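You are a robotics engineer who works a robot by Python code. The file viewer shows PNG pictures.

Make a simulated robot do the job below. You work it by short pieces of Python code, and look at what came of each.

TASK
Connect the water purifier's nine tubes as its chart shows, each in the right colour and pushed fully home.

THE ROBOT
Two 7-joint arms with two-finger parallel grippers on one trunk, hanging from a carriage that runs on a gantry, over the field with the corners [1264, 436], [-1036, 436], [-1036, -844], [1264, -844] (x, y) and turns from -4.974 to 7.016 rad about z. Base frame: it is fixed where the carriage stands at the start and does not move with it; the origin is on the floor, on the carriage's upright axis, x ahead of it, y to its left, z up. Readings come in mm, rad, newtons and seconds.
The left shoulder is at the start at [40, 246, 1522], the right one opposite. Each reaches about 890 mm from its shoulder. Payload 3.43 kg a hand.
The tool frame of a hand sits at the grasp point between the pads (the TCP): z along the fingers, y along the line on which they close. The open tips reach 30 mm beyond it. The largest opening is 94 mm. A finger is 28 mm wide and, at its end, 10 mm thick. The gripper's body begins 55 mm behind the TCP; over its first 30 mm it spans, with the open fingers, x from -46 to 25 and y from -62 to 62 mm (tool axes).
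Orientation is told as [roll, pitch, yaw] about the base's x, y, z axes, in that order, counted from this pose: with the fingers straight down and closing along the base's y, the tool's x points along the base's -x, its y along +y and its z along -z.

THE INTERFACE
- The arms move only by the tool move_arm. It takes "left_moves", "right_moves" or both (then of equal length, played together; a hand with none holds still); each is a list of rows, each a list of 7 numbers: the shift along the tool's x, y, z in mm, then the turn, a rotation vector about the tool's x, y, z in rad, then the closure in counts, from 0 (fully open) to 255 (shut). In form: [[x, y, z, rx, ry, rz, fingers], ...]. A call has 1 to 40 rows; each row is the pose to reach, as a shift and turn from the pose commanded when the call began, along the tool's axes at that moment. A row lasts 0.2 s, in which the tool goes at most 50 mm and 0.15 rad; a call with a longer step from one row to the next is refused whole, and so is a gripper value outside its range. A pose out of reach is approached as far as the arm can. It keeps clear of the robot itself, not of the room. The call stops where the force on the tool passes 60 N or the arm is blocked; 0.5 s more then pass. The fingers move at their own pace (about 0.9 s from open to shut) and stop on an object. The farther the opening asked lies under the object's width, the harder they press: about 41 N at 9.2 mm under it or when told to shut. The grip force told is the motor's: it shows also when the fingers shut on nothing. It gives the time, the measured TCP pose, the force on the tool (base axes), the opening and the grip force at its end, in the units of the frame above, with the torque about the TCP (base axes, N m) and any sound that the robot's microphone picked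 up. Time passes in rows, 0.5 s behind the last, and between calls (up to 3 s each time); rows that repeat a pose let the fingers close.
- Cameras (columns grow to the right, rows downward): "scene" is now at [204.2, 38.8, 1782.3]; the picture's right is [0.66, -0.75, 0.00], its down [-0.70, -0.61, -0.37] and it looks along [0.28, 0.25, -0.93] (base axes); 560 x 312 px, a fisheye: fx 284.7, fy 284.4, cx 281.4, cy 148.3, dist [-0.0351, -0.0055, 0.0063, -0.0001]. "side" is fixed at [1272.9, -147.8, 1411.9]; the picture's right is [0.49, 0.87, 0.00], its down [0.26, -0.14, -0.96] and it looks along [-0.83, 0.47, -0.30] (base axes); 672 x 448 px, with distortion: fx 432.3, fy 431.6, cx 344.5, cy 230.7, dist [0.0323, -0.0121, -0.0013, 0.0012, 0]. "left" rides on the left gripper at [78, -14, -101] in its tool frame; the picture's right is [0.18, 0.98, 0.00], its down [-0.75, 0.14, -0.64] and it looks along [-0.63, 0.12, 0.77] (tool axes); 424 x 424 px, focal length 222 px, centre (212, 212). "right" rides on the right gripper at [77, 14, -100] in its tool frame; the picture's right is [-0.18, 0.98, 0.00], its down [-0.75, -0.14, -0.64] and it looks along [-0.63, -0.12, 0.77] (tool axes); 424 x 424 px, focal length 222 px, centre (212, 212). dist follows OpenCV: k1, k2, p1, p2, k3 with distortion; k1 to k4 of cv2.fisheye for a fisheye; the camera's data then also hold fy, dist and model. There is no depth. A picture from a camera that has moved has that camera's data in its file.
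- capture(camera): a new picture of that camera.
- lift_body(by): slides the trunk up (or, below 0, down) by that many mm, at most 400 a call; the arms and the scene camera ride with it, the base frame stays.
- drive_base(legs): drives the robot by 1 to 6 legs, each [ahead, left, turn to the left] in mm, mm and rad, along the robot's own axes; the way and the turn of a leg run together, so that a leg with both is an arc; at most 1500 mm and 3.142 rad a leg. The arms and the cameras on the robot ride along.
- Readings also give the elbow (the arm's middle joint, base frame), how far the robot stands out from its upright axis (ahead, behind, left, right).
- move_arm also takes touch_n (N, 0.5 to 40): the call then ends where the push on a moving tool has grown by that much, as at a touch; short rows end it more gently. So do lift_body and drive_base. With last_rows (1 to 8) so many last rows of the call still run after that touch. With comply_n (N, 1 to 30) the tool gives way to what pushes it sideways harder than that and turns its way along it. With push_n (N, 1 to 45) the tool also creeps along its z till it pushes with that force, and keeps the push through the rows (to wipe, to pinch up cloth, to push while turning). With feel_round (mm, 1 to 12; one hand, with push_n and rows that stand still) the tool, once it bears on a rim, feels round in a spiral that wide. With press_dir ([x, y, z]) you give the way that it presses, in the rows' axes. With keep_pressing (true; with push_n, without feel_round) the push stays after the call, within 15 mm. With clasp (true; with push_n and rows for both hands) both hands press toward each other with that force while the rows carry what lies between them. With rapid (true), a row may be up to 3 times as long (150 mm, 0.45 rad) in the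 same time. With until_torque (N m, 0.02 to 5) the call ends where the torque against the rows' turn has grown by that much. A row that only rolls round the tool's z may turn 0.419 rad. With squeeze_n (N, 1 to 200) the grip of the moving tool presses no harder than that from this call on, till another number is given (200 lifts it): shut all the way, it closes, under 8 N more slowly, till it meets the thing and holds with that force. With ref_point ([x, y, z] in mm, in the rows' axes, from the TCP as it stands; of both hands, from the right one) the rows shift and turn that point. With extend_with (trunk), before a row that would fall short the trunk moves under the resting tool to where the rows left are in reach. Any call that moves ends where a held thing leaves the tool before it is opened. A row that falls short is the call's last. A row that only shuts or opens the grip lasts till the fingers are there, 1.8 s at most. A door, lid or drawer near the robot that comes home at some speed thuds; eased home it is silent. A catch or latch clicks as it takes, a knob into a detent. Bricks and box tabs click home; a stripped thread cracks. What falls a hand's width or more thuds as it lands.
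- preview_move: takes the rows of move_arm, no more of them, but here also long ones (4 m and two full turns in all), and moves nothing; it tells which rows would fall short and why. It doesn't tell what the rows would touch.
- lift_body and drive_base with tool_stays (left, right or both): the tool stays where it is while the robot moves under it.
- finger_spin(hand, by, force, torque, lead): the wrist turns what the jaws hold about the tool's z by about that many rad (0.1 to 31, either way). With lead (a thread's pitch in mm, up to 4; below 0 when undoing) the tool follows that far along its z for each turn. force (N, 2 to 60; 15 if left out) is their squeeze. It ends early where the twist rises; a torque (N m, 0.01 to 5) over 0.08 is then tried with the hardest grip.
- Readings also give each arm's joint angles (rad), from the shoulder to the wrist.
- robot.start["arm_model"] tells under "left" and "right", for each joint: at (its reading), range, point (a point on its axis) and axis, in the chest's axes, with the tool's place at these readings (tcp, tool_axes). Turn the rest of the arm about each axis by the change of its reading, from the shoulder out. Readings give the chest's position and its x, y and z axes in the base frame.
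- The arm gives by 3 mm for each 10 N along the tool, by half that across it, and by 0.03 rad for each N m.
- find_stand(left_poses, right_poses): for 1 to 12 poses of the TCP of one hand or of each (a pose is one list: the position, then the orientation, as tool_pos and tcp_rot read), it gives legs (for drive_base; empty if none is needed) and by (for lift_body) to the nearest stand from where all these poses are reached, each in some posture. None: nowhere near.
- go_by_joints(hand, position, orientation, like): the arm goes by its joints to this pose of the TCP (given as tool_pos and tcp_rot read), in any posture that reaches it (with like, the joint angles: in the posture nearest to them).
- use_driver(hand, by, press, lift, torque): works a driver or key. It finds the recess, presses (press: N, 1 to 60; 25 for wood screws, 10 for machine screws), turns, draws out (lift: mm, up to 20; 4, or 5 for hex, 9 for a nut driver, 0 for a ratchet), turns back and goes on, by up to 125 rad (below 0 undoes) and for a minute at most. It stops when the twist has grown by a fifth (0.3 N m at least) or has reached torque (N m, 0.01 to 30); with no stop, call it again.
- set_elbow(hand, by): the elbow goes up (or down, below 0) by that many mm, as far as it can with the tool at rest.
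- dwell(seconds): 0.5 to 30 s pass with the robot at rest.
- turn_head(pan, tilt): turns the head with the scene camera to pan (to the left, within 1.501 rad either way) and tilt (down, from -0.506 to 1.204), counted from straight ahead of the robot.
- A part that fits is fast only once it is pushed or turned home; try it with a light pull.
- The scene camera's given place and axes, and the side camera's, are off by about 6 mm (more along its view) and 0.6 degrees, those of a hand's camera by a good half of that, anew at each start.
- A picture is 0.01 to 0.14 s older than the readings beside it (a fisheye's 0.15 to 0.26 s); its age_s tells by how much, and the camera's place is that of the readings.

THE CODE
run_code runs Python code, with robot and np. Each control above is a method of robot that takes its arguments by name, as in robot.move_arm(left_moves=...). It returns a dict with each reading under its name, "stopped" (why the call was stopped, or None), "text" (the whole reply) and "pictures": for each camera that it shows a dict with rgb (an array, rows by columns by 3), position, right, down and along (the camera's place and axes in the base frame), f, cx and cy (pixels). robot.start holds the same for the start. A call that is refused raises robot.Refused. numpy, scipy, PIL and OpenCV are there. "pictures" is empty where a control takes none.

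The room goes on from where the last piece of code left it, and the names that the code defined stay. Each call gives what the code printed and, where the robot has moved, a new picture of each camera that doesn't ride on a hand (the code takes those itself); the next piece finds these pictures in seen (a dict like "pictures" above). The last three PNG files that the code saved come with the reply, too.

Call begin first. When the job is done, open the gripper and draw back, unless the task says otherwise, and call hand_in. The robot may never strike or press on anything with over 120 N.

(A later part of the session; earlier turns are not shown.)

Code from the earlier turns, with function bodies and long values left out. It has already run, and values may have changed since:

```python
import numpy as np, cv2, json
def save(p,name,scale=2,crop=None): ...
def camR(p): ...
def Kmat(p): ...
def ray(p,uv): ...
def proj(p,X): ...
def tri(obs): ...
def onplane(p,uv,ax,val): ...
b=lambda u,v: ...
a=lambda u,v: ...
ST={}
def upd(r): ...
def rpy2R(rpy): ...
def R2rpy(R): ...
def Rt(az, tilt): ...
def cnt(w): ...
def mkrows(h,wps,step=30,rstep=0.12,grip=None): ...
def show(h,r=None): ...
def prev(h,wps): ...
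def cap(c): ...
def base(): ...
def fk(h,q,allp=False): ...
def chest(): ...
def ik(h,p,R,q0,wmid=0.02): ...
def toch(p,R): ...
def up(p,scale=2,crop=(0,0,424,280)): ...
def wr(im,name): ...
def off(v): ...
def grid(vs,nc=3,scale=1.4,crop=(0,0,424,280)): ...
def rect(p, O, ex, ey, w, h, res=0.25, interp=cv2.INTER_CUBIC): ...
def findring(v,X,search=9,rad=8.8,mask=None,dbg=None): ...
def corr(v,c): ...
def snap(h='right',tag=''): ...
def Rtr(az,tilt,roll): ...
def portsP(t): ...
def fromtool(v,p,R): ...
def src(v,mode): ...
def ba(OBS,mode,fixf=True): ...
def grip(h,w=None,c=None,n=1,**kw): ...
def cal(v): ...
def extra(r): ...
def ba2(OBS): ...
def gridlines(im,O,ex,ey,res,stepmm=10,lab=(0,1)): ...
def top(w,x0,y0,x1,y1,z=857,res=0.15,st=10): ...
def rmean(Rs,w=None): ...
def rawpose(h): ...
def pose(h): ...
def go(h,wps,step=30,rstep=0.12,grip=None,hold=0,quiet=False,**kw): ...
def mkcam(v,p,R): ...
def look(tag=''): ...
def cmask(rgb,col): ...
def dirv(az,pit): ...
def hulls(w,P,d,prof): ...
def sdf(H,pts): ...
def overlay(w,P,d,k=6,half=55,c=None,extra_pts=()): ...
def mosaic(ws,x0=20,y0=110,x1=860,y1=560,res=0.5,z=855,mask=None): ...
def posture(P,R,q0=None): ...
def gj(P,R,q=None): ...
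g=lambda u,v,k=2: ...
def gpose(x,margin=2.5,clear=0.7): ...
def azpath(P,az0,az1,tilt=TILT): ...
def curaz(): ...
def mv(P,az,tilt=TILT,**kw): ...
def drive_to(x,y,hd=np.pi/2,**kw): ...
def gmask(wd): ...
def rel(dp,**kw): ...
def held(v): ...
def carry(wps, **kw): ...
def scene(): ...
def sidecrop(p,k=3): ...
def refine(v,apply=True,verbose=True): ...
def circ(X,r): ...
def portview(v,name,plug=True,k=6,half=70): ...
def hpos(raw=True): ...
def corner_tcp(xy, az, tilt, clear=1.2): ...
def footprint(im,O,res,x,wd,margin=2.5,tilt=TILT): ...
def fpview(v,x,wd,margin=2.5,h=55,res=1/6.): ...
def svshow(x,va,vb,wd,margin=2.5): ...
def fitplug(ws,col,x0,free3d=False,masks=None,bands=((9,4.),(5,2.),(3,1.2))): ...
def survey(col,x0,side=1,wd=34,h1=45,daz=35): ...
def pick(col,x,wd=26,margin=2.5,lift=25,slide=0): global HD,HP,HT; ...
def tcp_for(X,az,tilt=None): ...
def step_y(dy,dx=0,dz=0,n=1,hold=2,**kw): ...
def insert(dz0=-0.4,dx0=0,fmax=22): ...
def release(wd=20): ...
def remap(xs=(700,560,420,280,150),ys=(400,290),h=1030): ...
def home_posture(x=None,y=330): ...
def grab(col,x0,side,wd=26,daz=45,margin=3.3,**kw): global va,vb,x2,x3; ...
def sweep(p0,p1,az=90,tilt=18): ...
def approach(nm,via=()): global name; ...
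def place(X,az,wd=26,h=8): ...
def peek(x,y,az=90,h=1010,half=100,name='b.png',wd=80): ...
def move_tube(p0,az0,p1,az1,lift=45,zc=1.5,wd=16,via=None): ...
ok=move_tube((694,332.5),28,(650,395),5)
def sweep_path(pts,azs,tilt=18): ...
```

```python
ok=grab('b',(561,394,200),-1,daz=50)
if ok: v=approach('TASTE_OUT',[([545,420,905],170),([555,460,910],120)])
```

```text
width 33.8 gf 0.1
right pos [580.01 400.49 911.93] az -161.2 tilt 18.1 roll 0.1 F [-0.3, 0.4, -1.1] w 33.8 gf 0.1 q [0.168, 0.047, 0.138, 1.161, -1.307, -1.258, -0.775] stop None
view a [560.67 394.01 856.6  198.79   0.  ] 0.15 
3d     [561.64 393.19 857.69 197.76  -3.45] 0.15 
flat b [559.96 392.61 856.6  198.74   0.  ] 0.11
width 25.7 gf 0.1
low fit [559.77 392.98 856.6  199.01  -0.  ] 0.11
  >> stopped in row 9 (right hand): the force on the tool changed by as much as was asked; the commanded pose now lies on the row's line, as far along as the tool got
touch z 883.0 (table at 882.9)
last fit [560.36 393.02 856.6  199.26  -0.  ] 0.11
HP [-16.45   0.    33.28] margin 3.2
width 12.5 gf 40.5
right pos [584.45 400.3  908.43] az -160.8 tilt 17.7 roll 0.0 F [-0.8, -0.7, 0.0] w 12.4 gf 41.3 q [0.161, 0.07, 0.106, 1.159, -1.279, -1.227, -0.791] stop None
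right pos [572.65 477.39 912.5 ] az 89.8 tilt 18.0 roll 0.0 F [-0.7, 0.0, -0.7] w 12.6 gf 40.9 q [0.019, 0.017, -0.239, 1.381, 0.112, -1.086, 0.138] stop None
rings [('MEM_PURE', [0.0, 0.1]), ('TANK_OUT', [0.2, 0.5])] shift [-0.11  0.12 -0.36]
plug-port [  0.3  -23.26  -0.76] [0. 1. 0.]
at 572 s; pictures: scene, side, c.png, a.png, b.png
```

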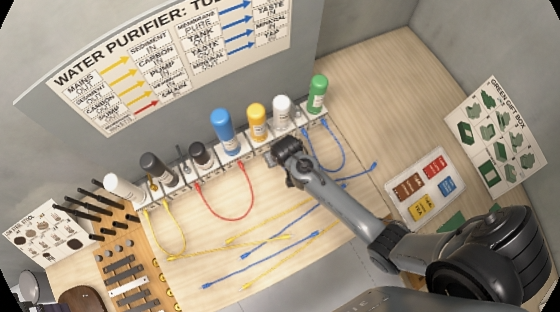

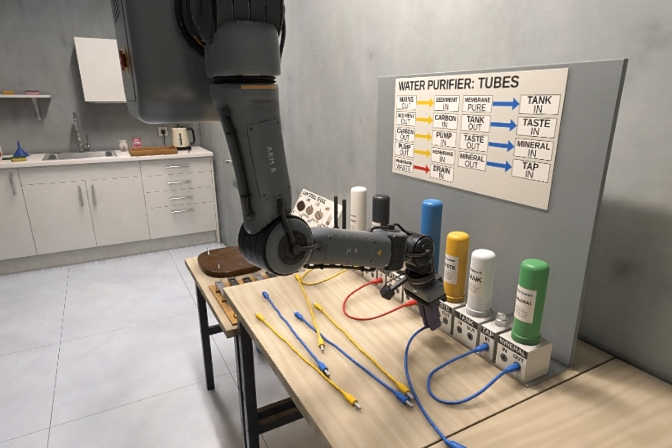

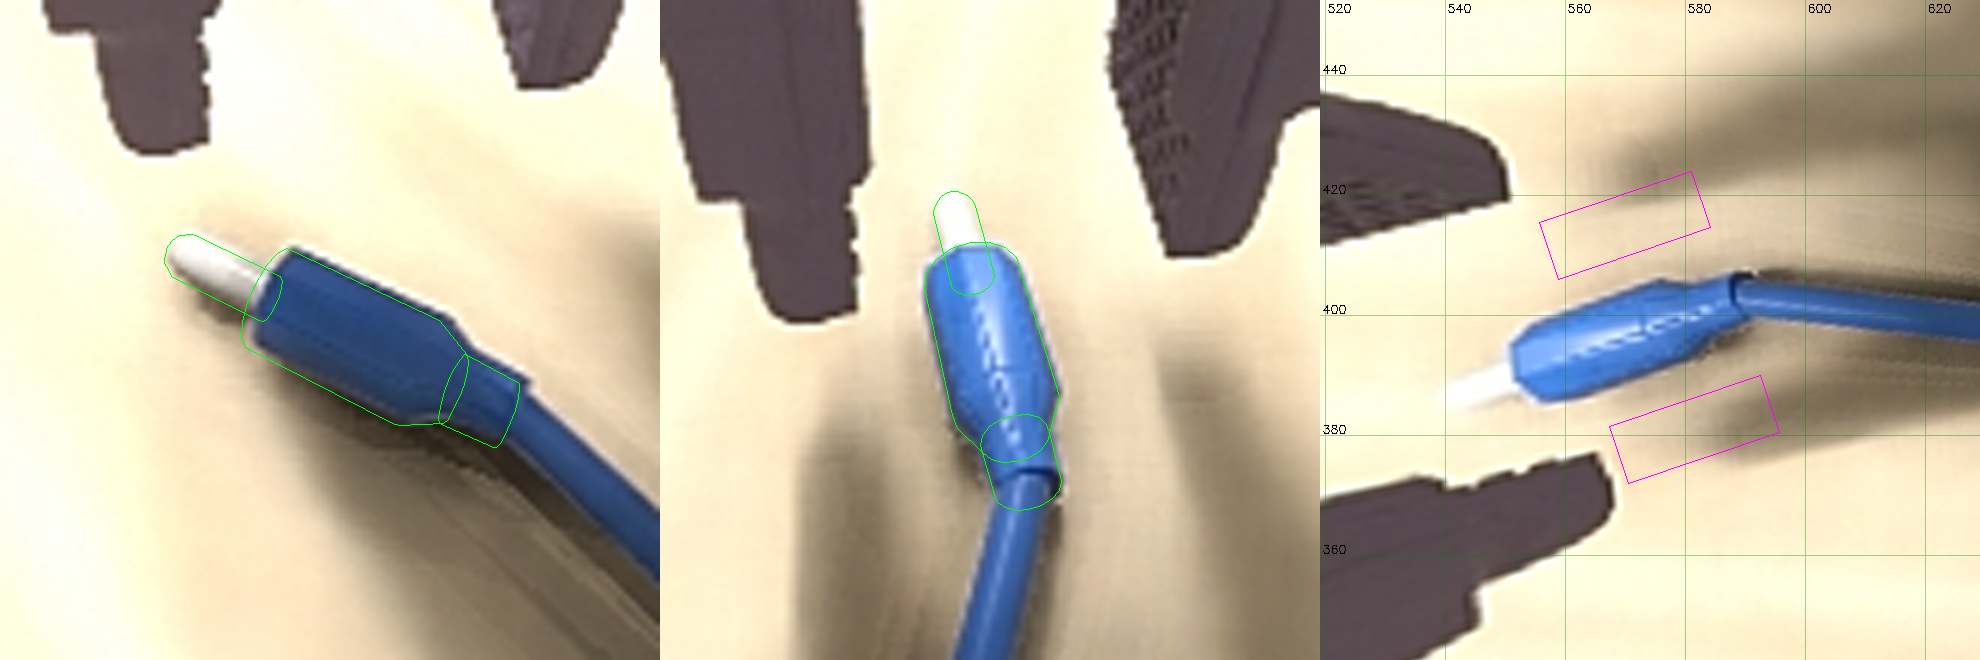

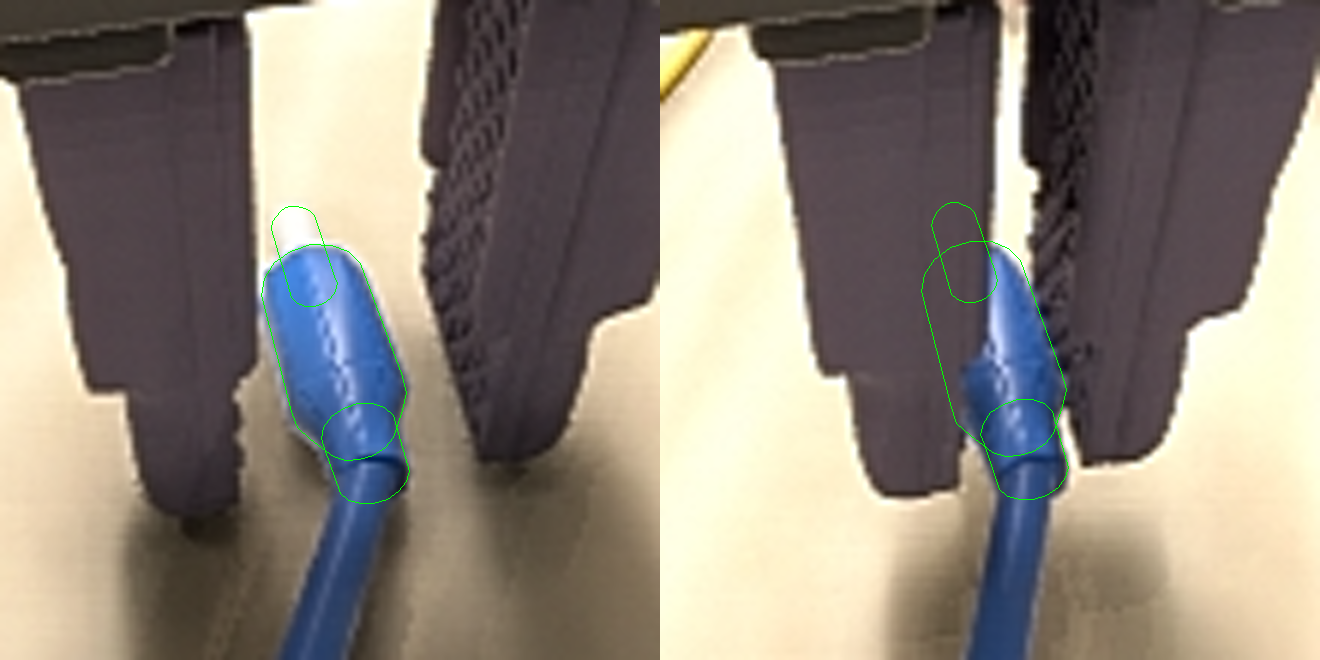

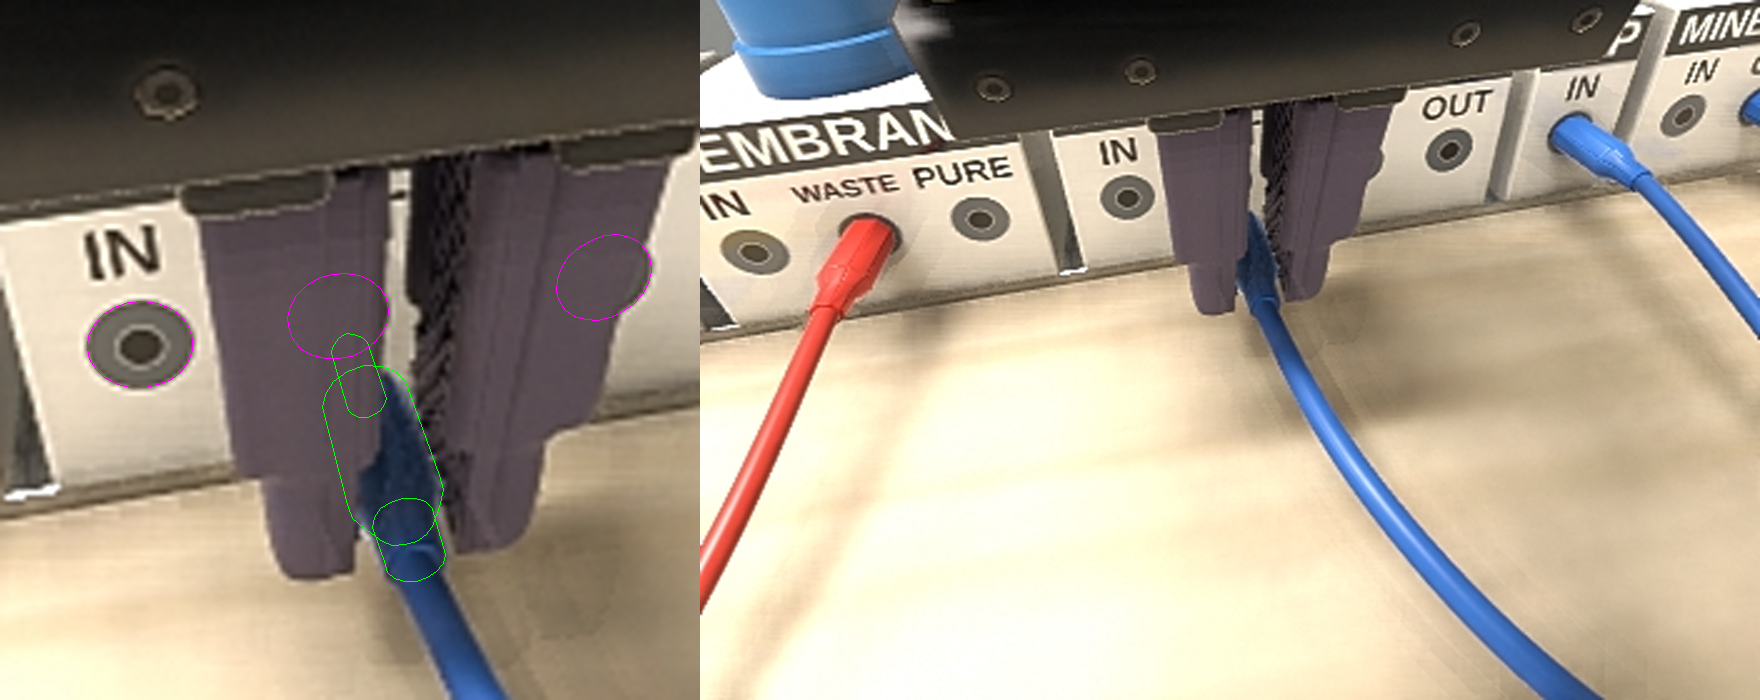

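```python
ok=insert(-0.3)
if ok:
    release()
    mv([700,400,980],90,quiet=True)
    drive_to(520,-30)
    v=peek(830,300,90)
```

```text
rel [ -0.4 -18.5  -0.1] F [-0.4, -1.0, 0.1] Tx 0.0 w 12.6
  rel [ -0.3 -14.    0.1] F [0.2, 0.0, -0.9] Tx 0.03 w 12.6
  rel [ -0.5 -13.   -0.6] F [0.8, -0.8, 0.2] Tx -0.02 w 12.6
  rel [  1.2 -10.2  -0.6] F [2.5, -2.2, 0.5] Tx -0.02 w 12.6
  rel [ 0.6 -9.6 -0.7] F [1.5, -3.8, -1.0] Tx -0.13 w 12.6
  rel [ 0.3 -5.7  0.1] F [0.9, -2.8, 0.0] Tx -0.05 w 12.6
  rel [ 0.4 -5.6 -0. ] F [0.0, -3.7, 0.3] Tx -0.11 w 12.6
  rel [ 1.  -4.4 -0.3] F [0.2, -8.3, 4.0] Tx -0.06 w 12.6
  rel [ 1.8 -2.  -1.2] F [0.5, -10.6, 4.8] Tx -0.15 w 12.6
  rel [ 0.6  0.6 -1. ] F [0.9, -9.2, 2.7] Tx -0.16 w 12.6
  rel [0.7 1.7 0.2] F [0.5, -11.4, 2.1] Tx -0.18 w 12.6 heard: snap
  rel [0.7 1.8 0.1] F [1.1, -12.7, 4.6] Tx -0.18 w 12.6
  rel [ 0.7  1.7 -0. ] F [1.0, -17.9, 6.6] Tx -0.23 w 12.6
  rel [0.6 1.8 0.1] F [1.3, -3.3, 0.2] Tx -0.13 w 12.6
  rel [0.6 1.8 0. ] F [-0.1, -0.4, -0.8] Tx -0.09 w 12.6
  rel [ 1.4  1.5 -0.3] F [0.1, 6.5, -3.5] Tx 0.03 w 12.6
  rel [ 1.4  1.6 -0.2] F [0.8, 3.5, -1.0] Tx 0.03 w 12.6
SNAP; depth 1.7; pull 6.5 N moved -0.3
width 20.2 gf 0.1
base [519.7  -30.4    1.57] None
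width 79.8 gf 0.1
at 593 s; pictures: scene, side, b.png
```

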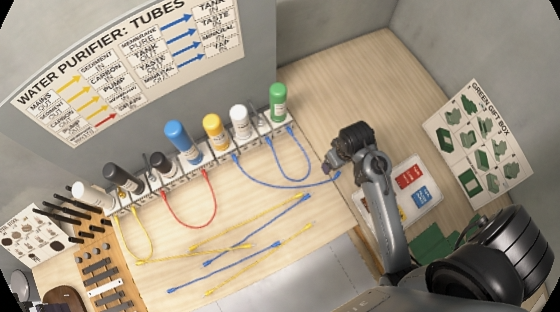

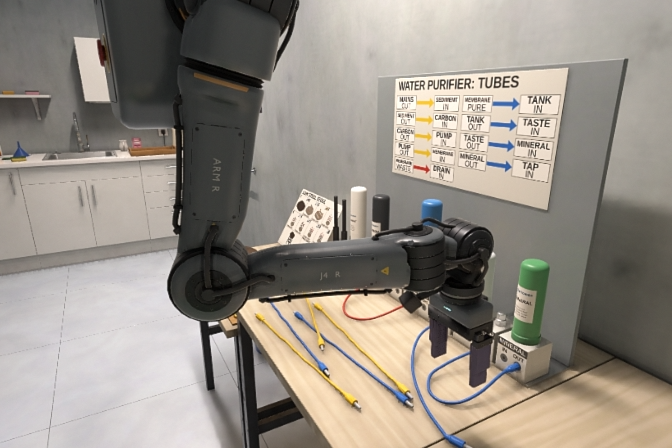

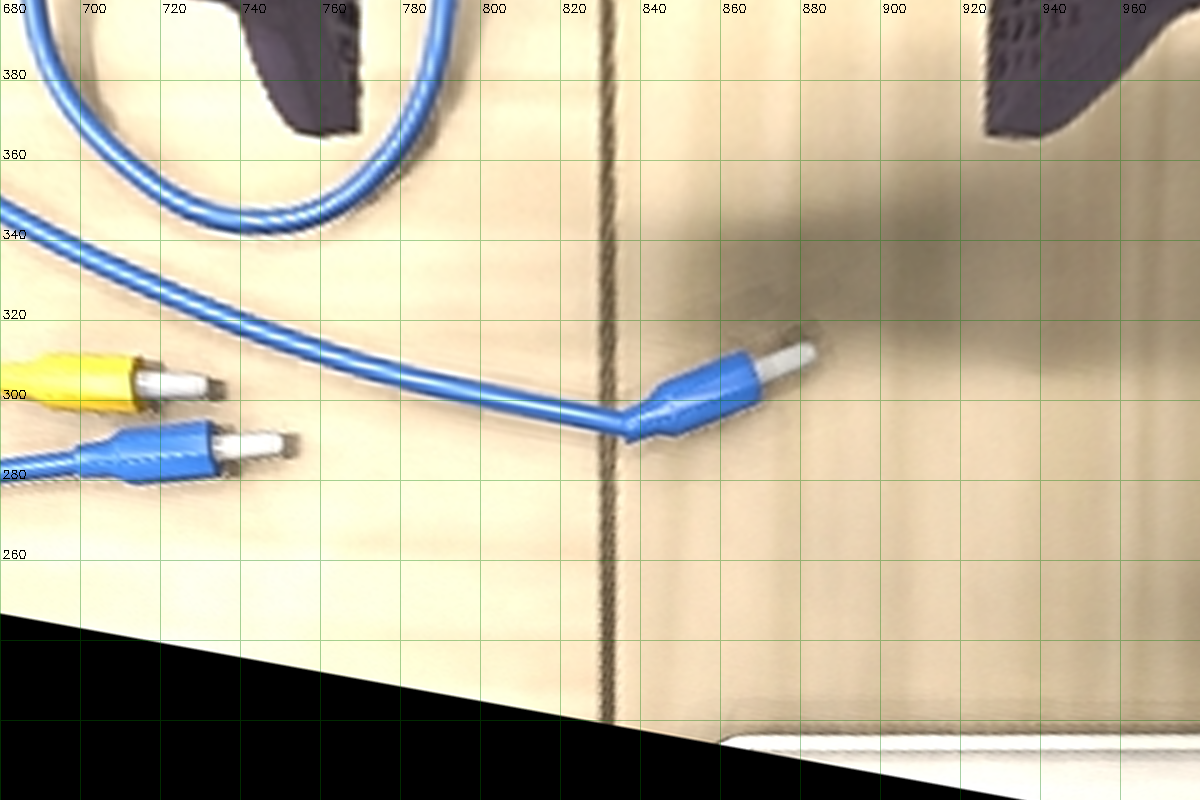

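```python
ok=grab('b',(868,306,24),1)
if ok:
    carry([([855,310,945],24)],step=15,quiet=True)
    drive_to(470,40,tool_stays='right')
    v=approach('MIN_IN',[([820,400,950],50),([770,460,935],85)])
```

```text
width 33.6 gf 0.1
right pos [848.79 298.21 911.73] az 22.2 tilt 18.2 roll -0.0 F [-0.6, 1.0, 0.7] w 33.6 gf 0.0 q [-0.258, 0.019, -0.12, 1.63, 0.867, -1.145, 0.466] stop None
view a [867.18 305.39 856.6   22.15  -0.  ] 0.08 
3d     [867.18 305.07 857.26  21.86   0.26] 0.10 
flat b [868.29 305.32 856.6   21.5   -0.  ] 0.09
width 25.8 gf 0.1
low fit [867.54 305.5  856.6   21.55  -0.  ] 0.11
  >> stopped in row 10 (right hand): the force on the tool changed by as much as was asked; the commanded pose now lies on the row's line, as far along as the tool got
touch z 883.0 (table at 882.9)
last fit [868.51 305.28 856.6   21.91  -0.  ] 0.13
HP [-16.9    0.24  33.53] margin 3.9
width 11.9 gf 41.0
right pos [844.16 294.84 907.94] az 21.4 tilt 18.0 roll 0.1 F [-0.4, -0.3, -0.3] w 11.9 gf 41.2 q [-0.264, 0.0, -0.11, 1.625, 0.864, -1.129, 0.469] stop None
base [470.2   37.     1.57] None
right pos [750.1  476.93 912.4 ] az 90.0 tilt 18.1 roll 0.0 F [0.5, -0.3, -0.8] w 11.9 gf 41.1 q [-0.115, -0.058, 0.148, 1.524, -0.024, -1.087, -0.136] stop None
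rings [('TANK_IN', [0.3, -0.5]), ('TANK_OUT', [0.6, -0.4])] shift [-0.54  0.16  0.3 ]
plug-port [ -0.36 -23.18  -0.39] [0. 1. 0.]
at 614 s; pictures: scene, side, c.png, a.png, b.png
```

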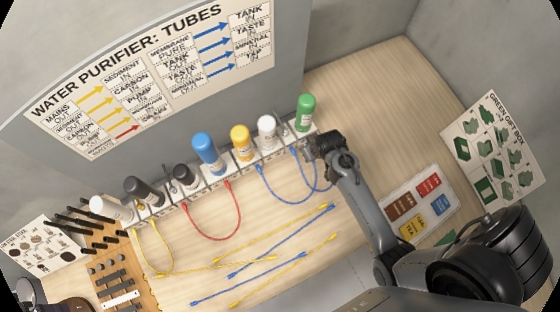

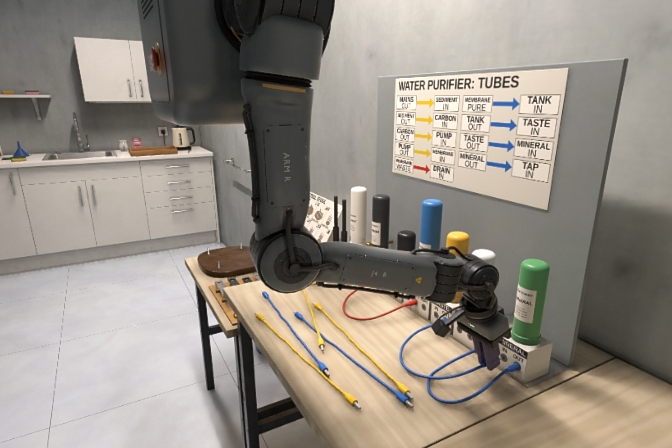

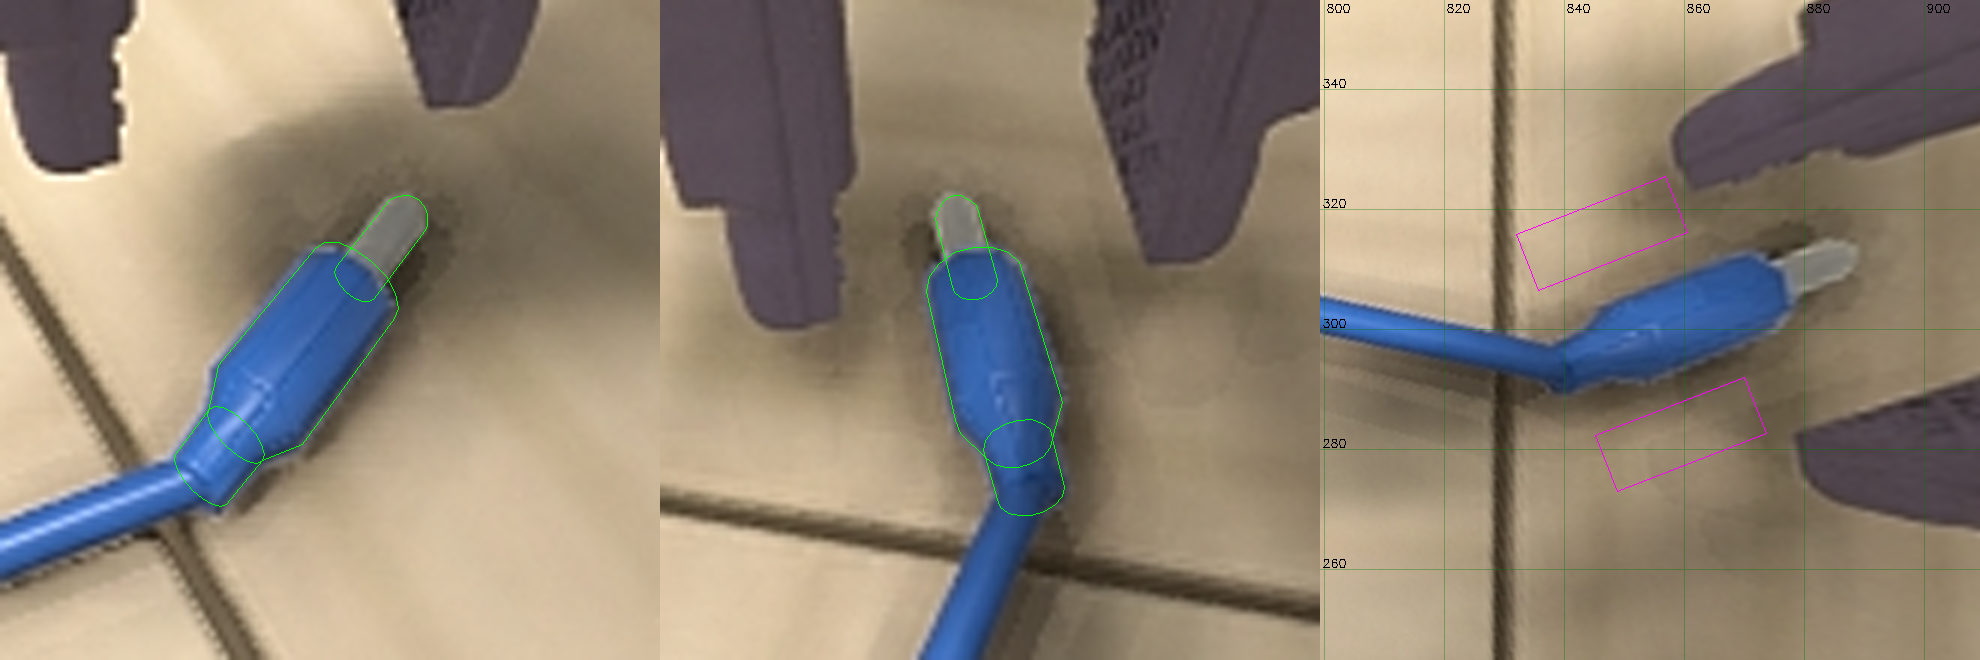

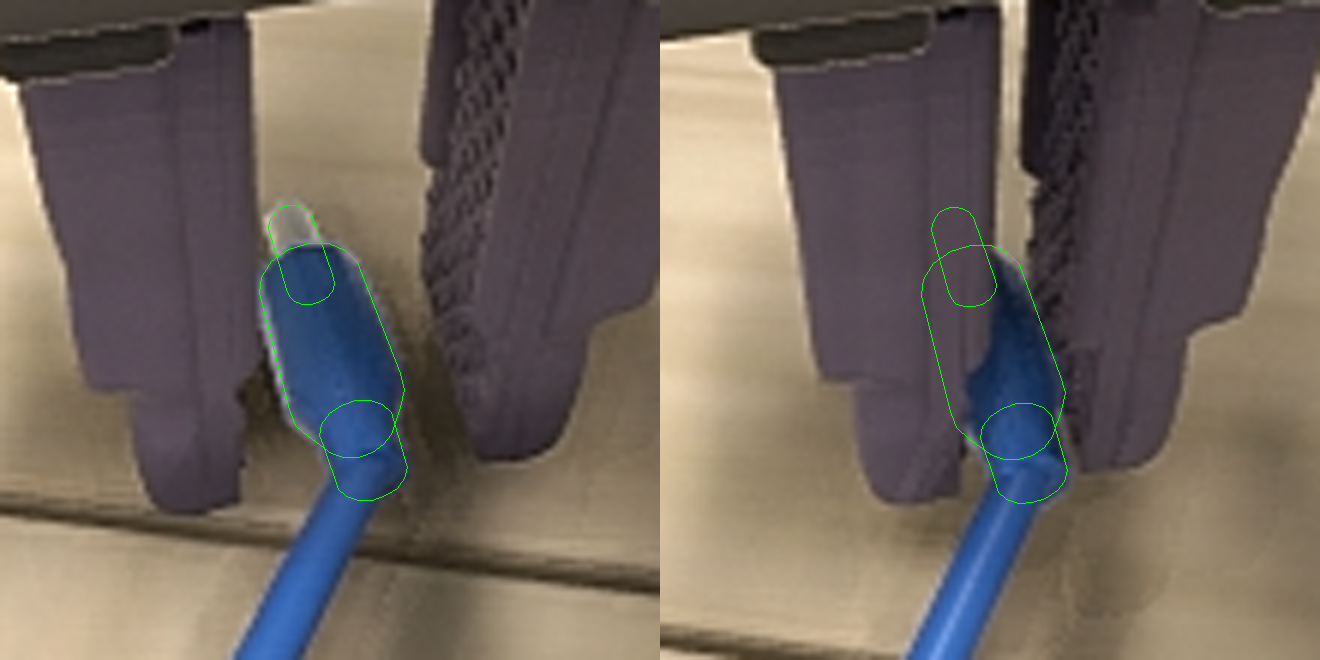

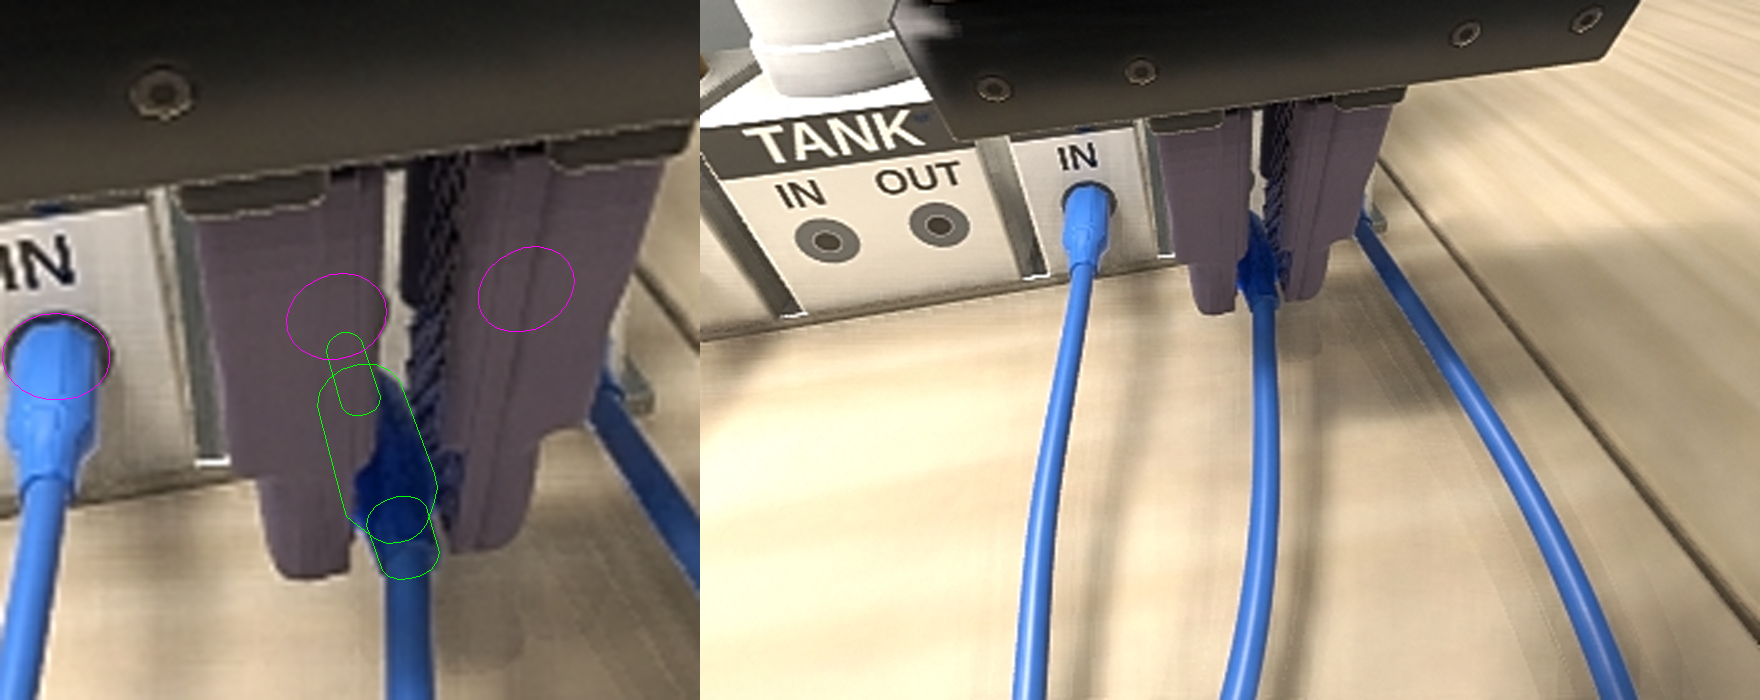

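```python
ok=insert(-0.3)
def remap(xs=(740,590,440,290,140),ys=(420,300,200),h=1010):
    ws=[]
    mv([xs[0],ys[0],h],90,3,quiet=True);grip('right',94)
    for j,y in enumerate(ys):
        for x in (xs if j%2==0 else xs[::-1]):
            mv([x,y,h],90,3,quiet=True,step=45);ws.append(look())
    return ws
if ok:
    release(18)
    mv([700,380,1000],90,quiet=True)
    drive_to(220,-120)
    OV=remap(ys=(400,290,200))
    wr(mosaic(OV),'b.png');show('right')
```

```text
rel [  0.4 -16.6   0.1] F [-0.4, -0.6, -0.8] Tx -0.01 w 11.9
  rel [  0.3 -13.5  -0.4] F [1.5, 0.0, -0.9] Tx 0.02 w 11.9
  rel [  1.  -12.8  -0.8] F [1.5, -0.5, -0.3] Tx -0.02 w 11.9
  rel [  0.9 -10.4  -0.9] F [2.4, -2.1, -0.8] Tx -0.07 w 11.9
  rel [ 0.9 -9.9 -1.5] F [2.7, -3.2, -0.6] Tx -0.12 w 11.9
  rel [ 1.1 -6.1 -1. ] F [0.2, -2.6, -1.2] Tx -0.14 w 11.9
  rel [ 1.8 -6.  -0.2] F [1.5, -5.2, 0.4] Tx -0.12 w 11.9
  rel [ 1.1 -4.9 -0.8] F [1.4, -8.9, 4.8] Tx -0.13 w 11.9
  rel [ 0.6 -3.   0. ] F [0.9, -9.8, 4.0] Tx -0.1 w 11.9
  rel [ 1.3  0.6 -1.6] F [0.2, -8.9, 4.0] Tx -0.09 w 11.9 heard: snap
  rel [ 1.   1.3 -0.4] F [-0.2, -10.5, 2.7] Tx -0.16 w 11.9
  rel [ 1.1  1.3 -0.4] F [-0.6, -13.3, 4.8] Tx -0.16 w 11.9
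  rel [ 1.1  1.5 -0.5] F [-0.1, -18.9, 8.8] Tx -0.19 w 11.9
  rel [ 1.   1.3 -0.7] F [0.1, -3.9, 1.5] Tx -0.13 w 11.9
  rel [ 1.2  1.4 -0.4] F [1.2, 0.1, -0.1] Tx -0.07 w 11.9
  rel [ 1.3  1.3 -0.4] F [-0.1, 6.1, -3.1] Tx -0.02 w 11.9
  rel [ 1.3  1.3 -0.3] F [1.0, 1.4, -2.4] Tx -0.06 w 11.9
SNAP; depth 1.5; pull 6.1 N moved -0.1
width 18.1 gf 0.1
base [ 217.7  -116.5     1.57] None
width 93.9 gf 0.1
  !! off target by [-1.7 -2.3  2.1]
right pos [ 140.44  200.24 1010.28] az 89.9 tilt 3.1 roll -0.0 F [1.0, 0.1, 0.3] w 93.9 gf 0.0 q [0.094, -0.028, -0.963, 1.606, 0.178, -1.653, 0.784] stop None
at 658 s; pictures: scene, side, b.png
```

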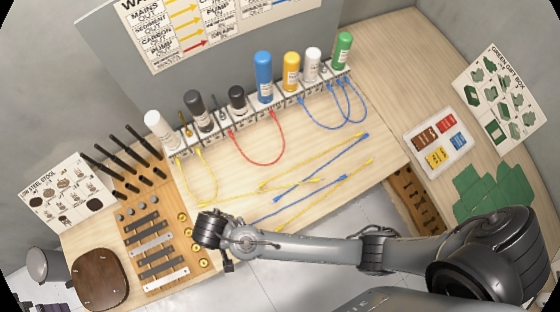

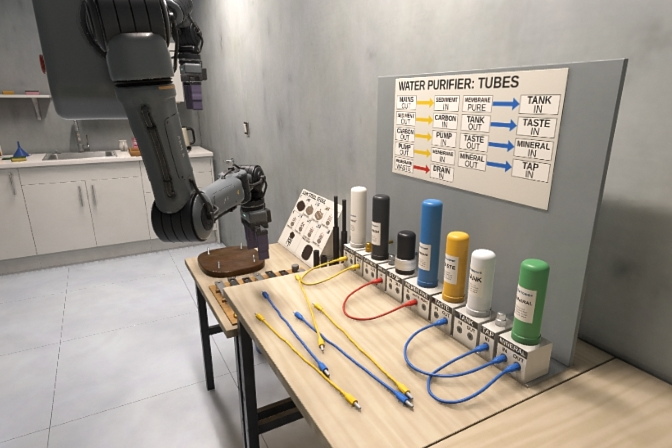

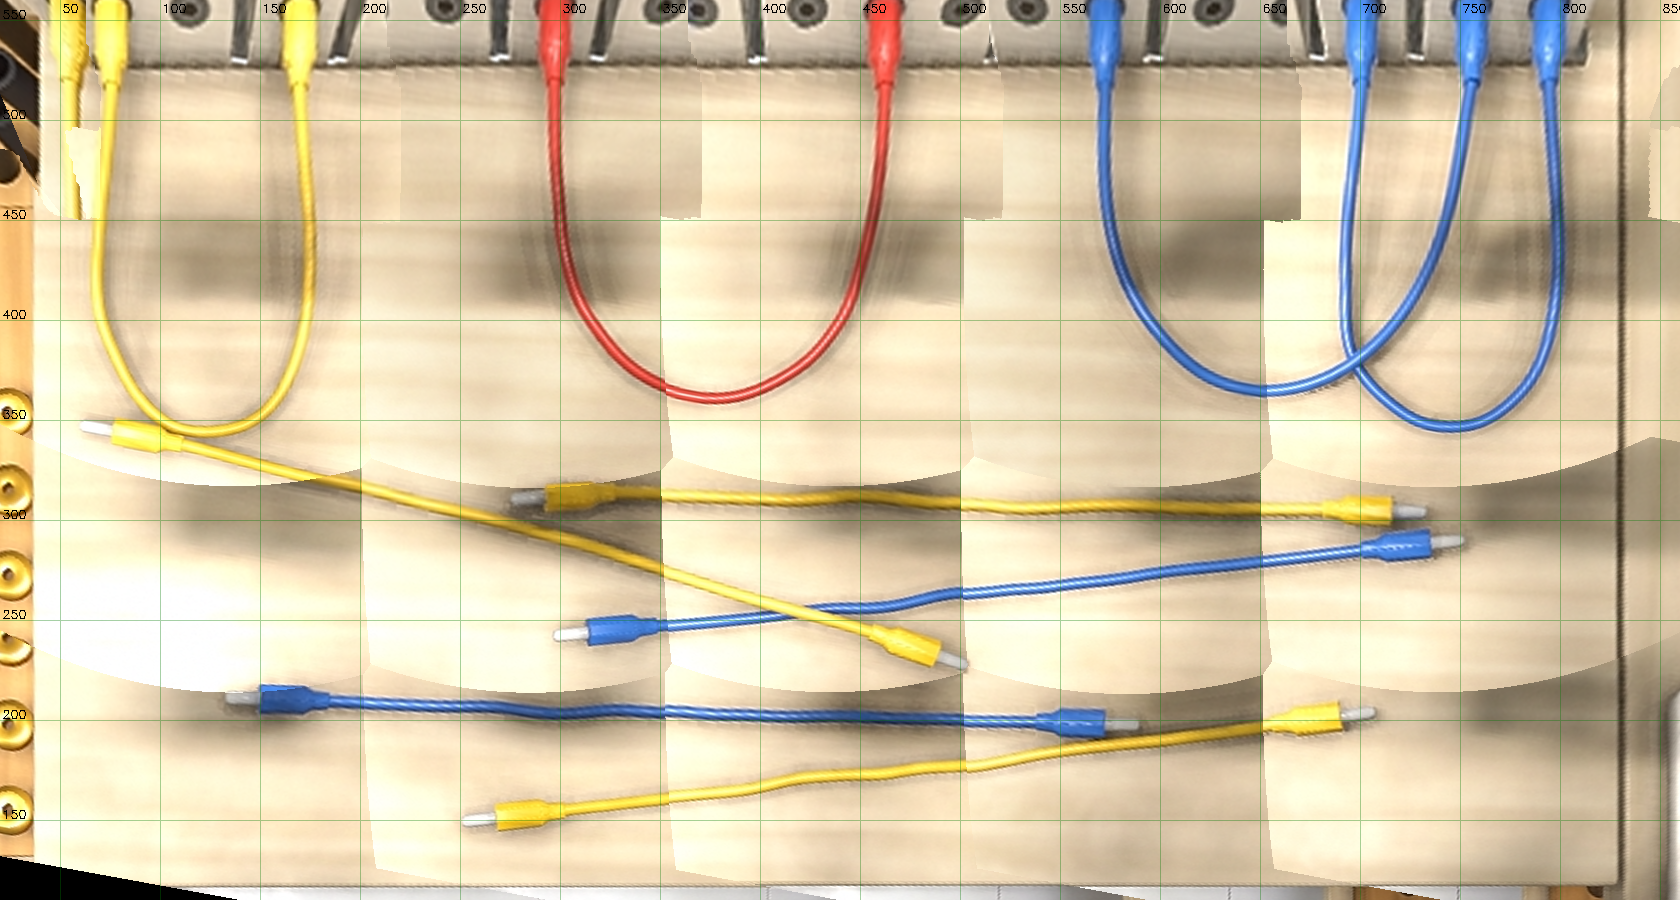

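```python
grip('right',34)
mv([330,300,990],90,quiet=True)
drive_to(100,-40)
ok=grab('y',(293,311,180),-1,wd=20,daz=50)
if ok:
    carry([([270,330,925],170)],step=15,quiet=True)
    drive_to(60,40,tool_stays='right')
    v=approach('CAR_OUT',[([245,410,935],135),([243,460,925],100)])
```

```text
width 33.8 gf 0.1
base [ 98.9  -42.     1.57] None
right pos [311.75 311.16 911.97] az -177.7 tilt 17.9 roll -0.1 F [0.3, 0.2, -0.1] w 33.8 gf 0.0 q [-0.024, 0.276, -0.056, 1.426, -1.283, -0.958, -0.321] stop None
view a [291.72 310.41 856.6  182.25   0.  ] 0.18 
3d     [292.43 309.68 856.95 182.53  -1.62] 0.18 
flat b [292.6  309.31 856.6  184.07  -0.  ] 0.11
width 19.9 gf 0.0
low fit [292.1  310.13 856.6  182.86  -0.  ] 0.17
  >> stopped in row 10 (right hand): the force on the tool changed by as much as was asked; the commanded pose now lies on the row's line, as far along as the tool got
touch z 882.9 (table at 882.9)
last fit [297.03 309.67 856.6  177.14   0.  ] 0.29
HP [-16.49   0.02  33.42] margin -2.1
width 11.8 gf 40.7
right pos [323.59 310.22 908.54] az -177.1 tilt 18.0 roll 0.2 F [0.5, 0.3, -0.5] w 11.8 gf 41.1 q [-0.023, 0.304, -0.058, 1.407, -1.279, -0.927, -0.337] stop None
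base [62.6  39.6   1.57] None
right pos [244.54 477.66 912.93] az 90.0 tilt 18.0 roll -0.0 F [-0.9, 0.7, -0.1] w 11.9 gf 40.6 q [-0.056, 0.206, -0.363, 1.517, -0.106, -1.096, 0.504] stop None
rings [('SED_OUT', [-0.9, 0.1]), ('PUMP_IN', [-0.3, -0.2]), ('PUMP_OUT', [-0.2, -0.2])] shift [ 0.61  0.38 -0.17]
plug-port [  0.35 -23.06  -0.17] [-0.  1. -0.]
at 685 s; pictures: scene, side, c.png, a.png, b.png
```

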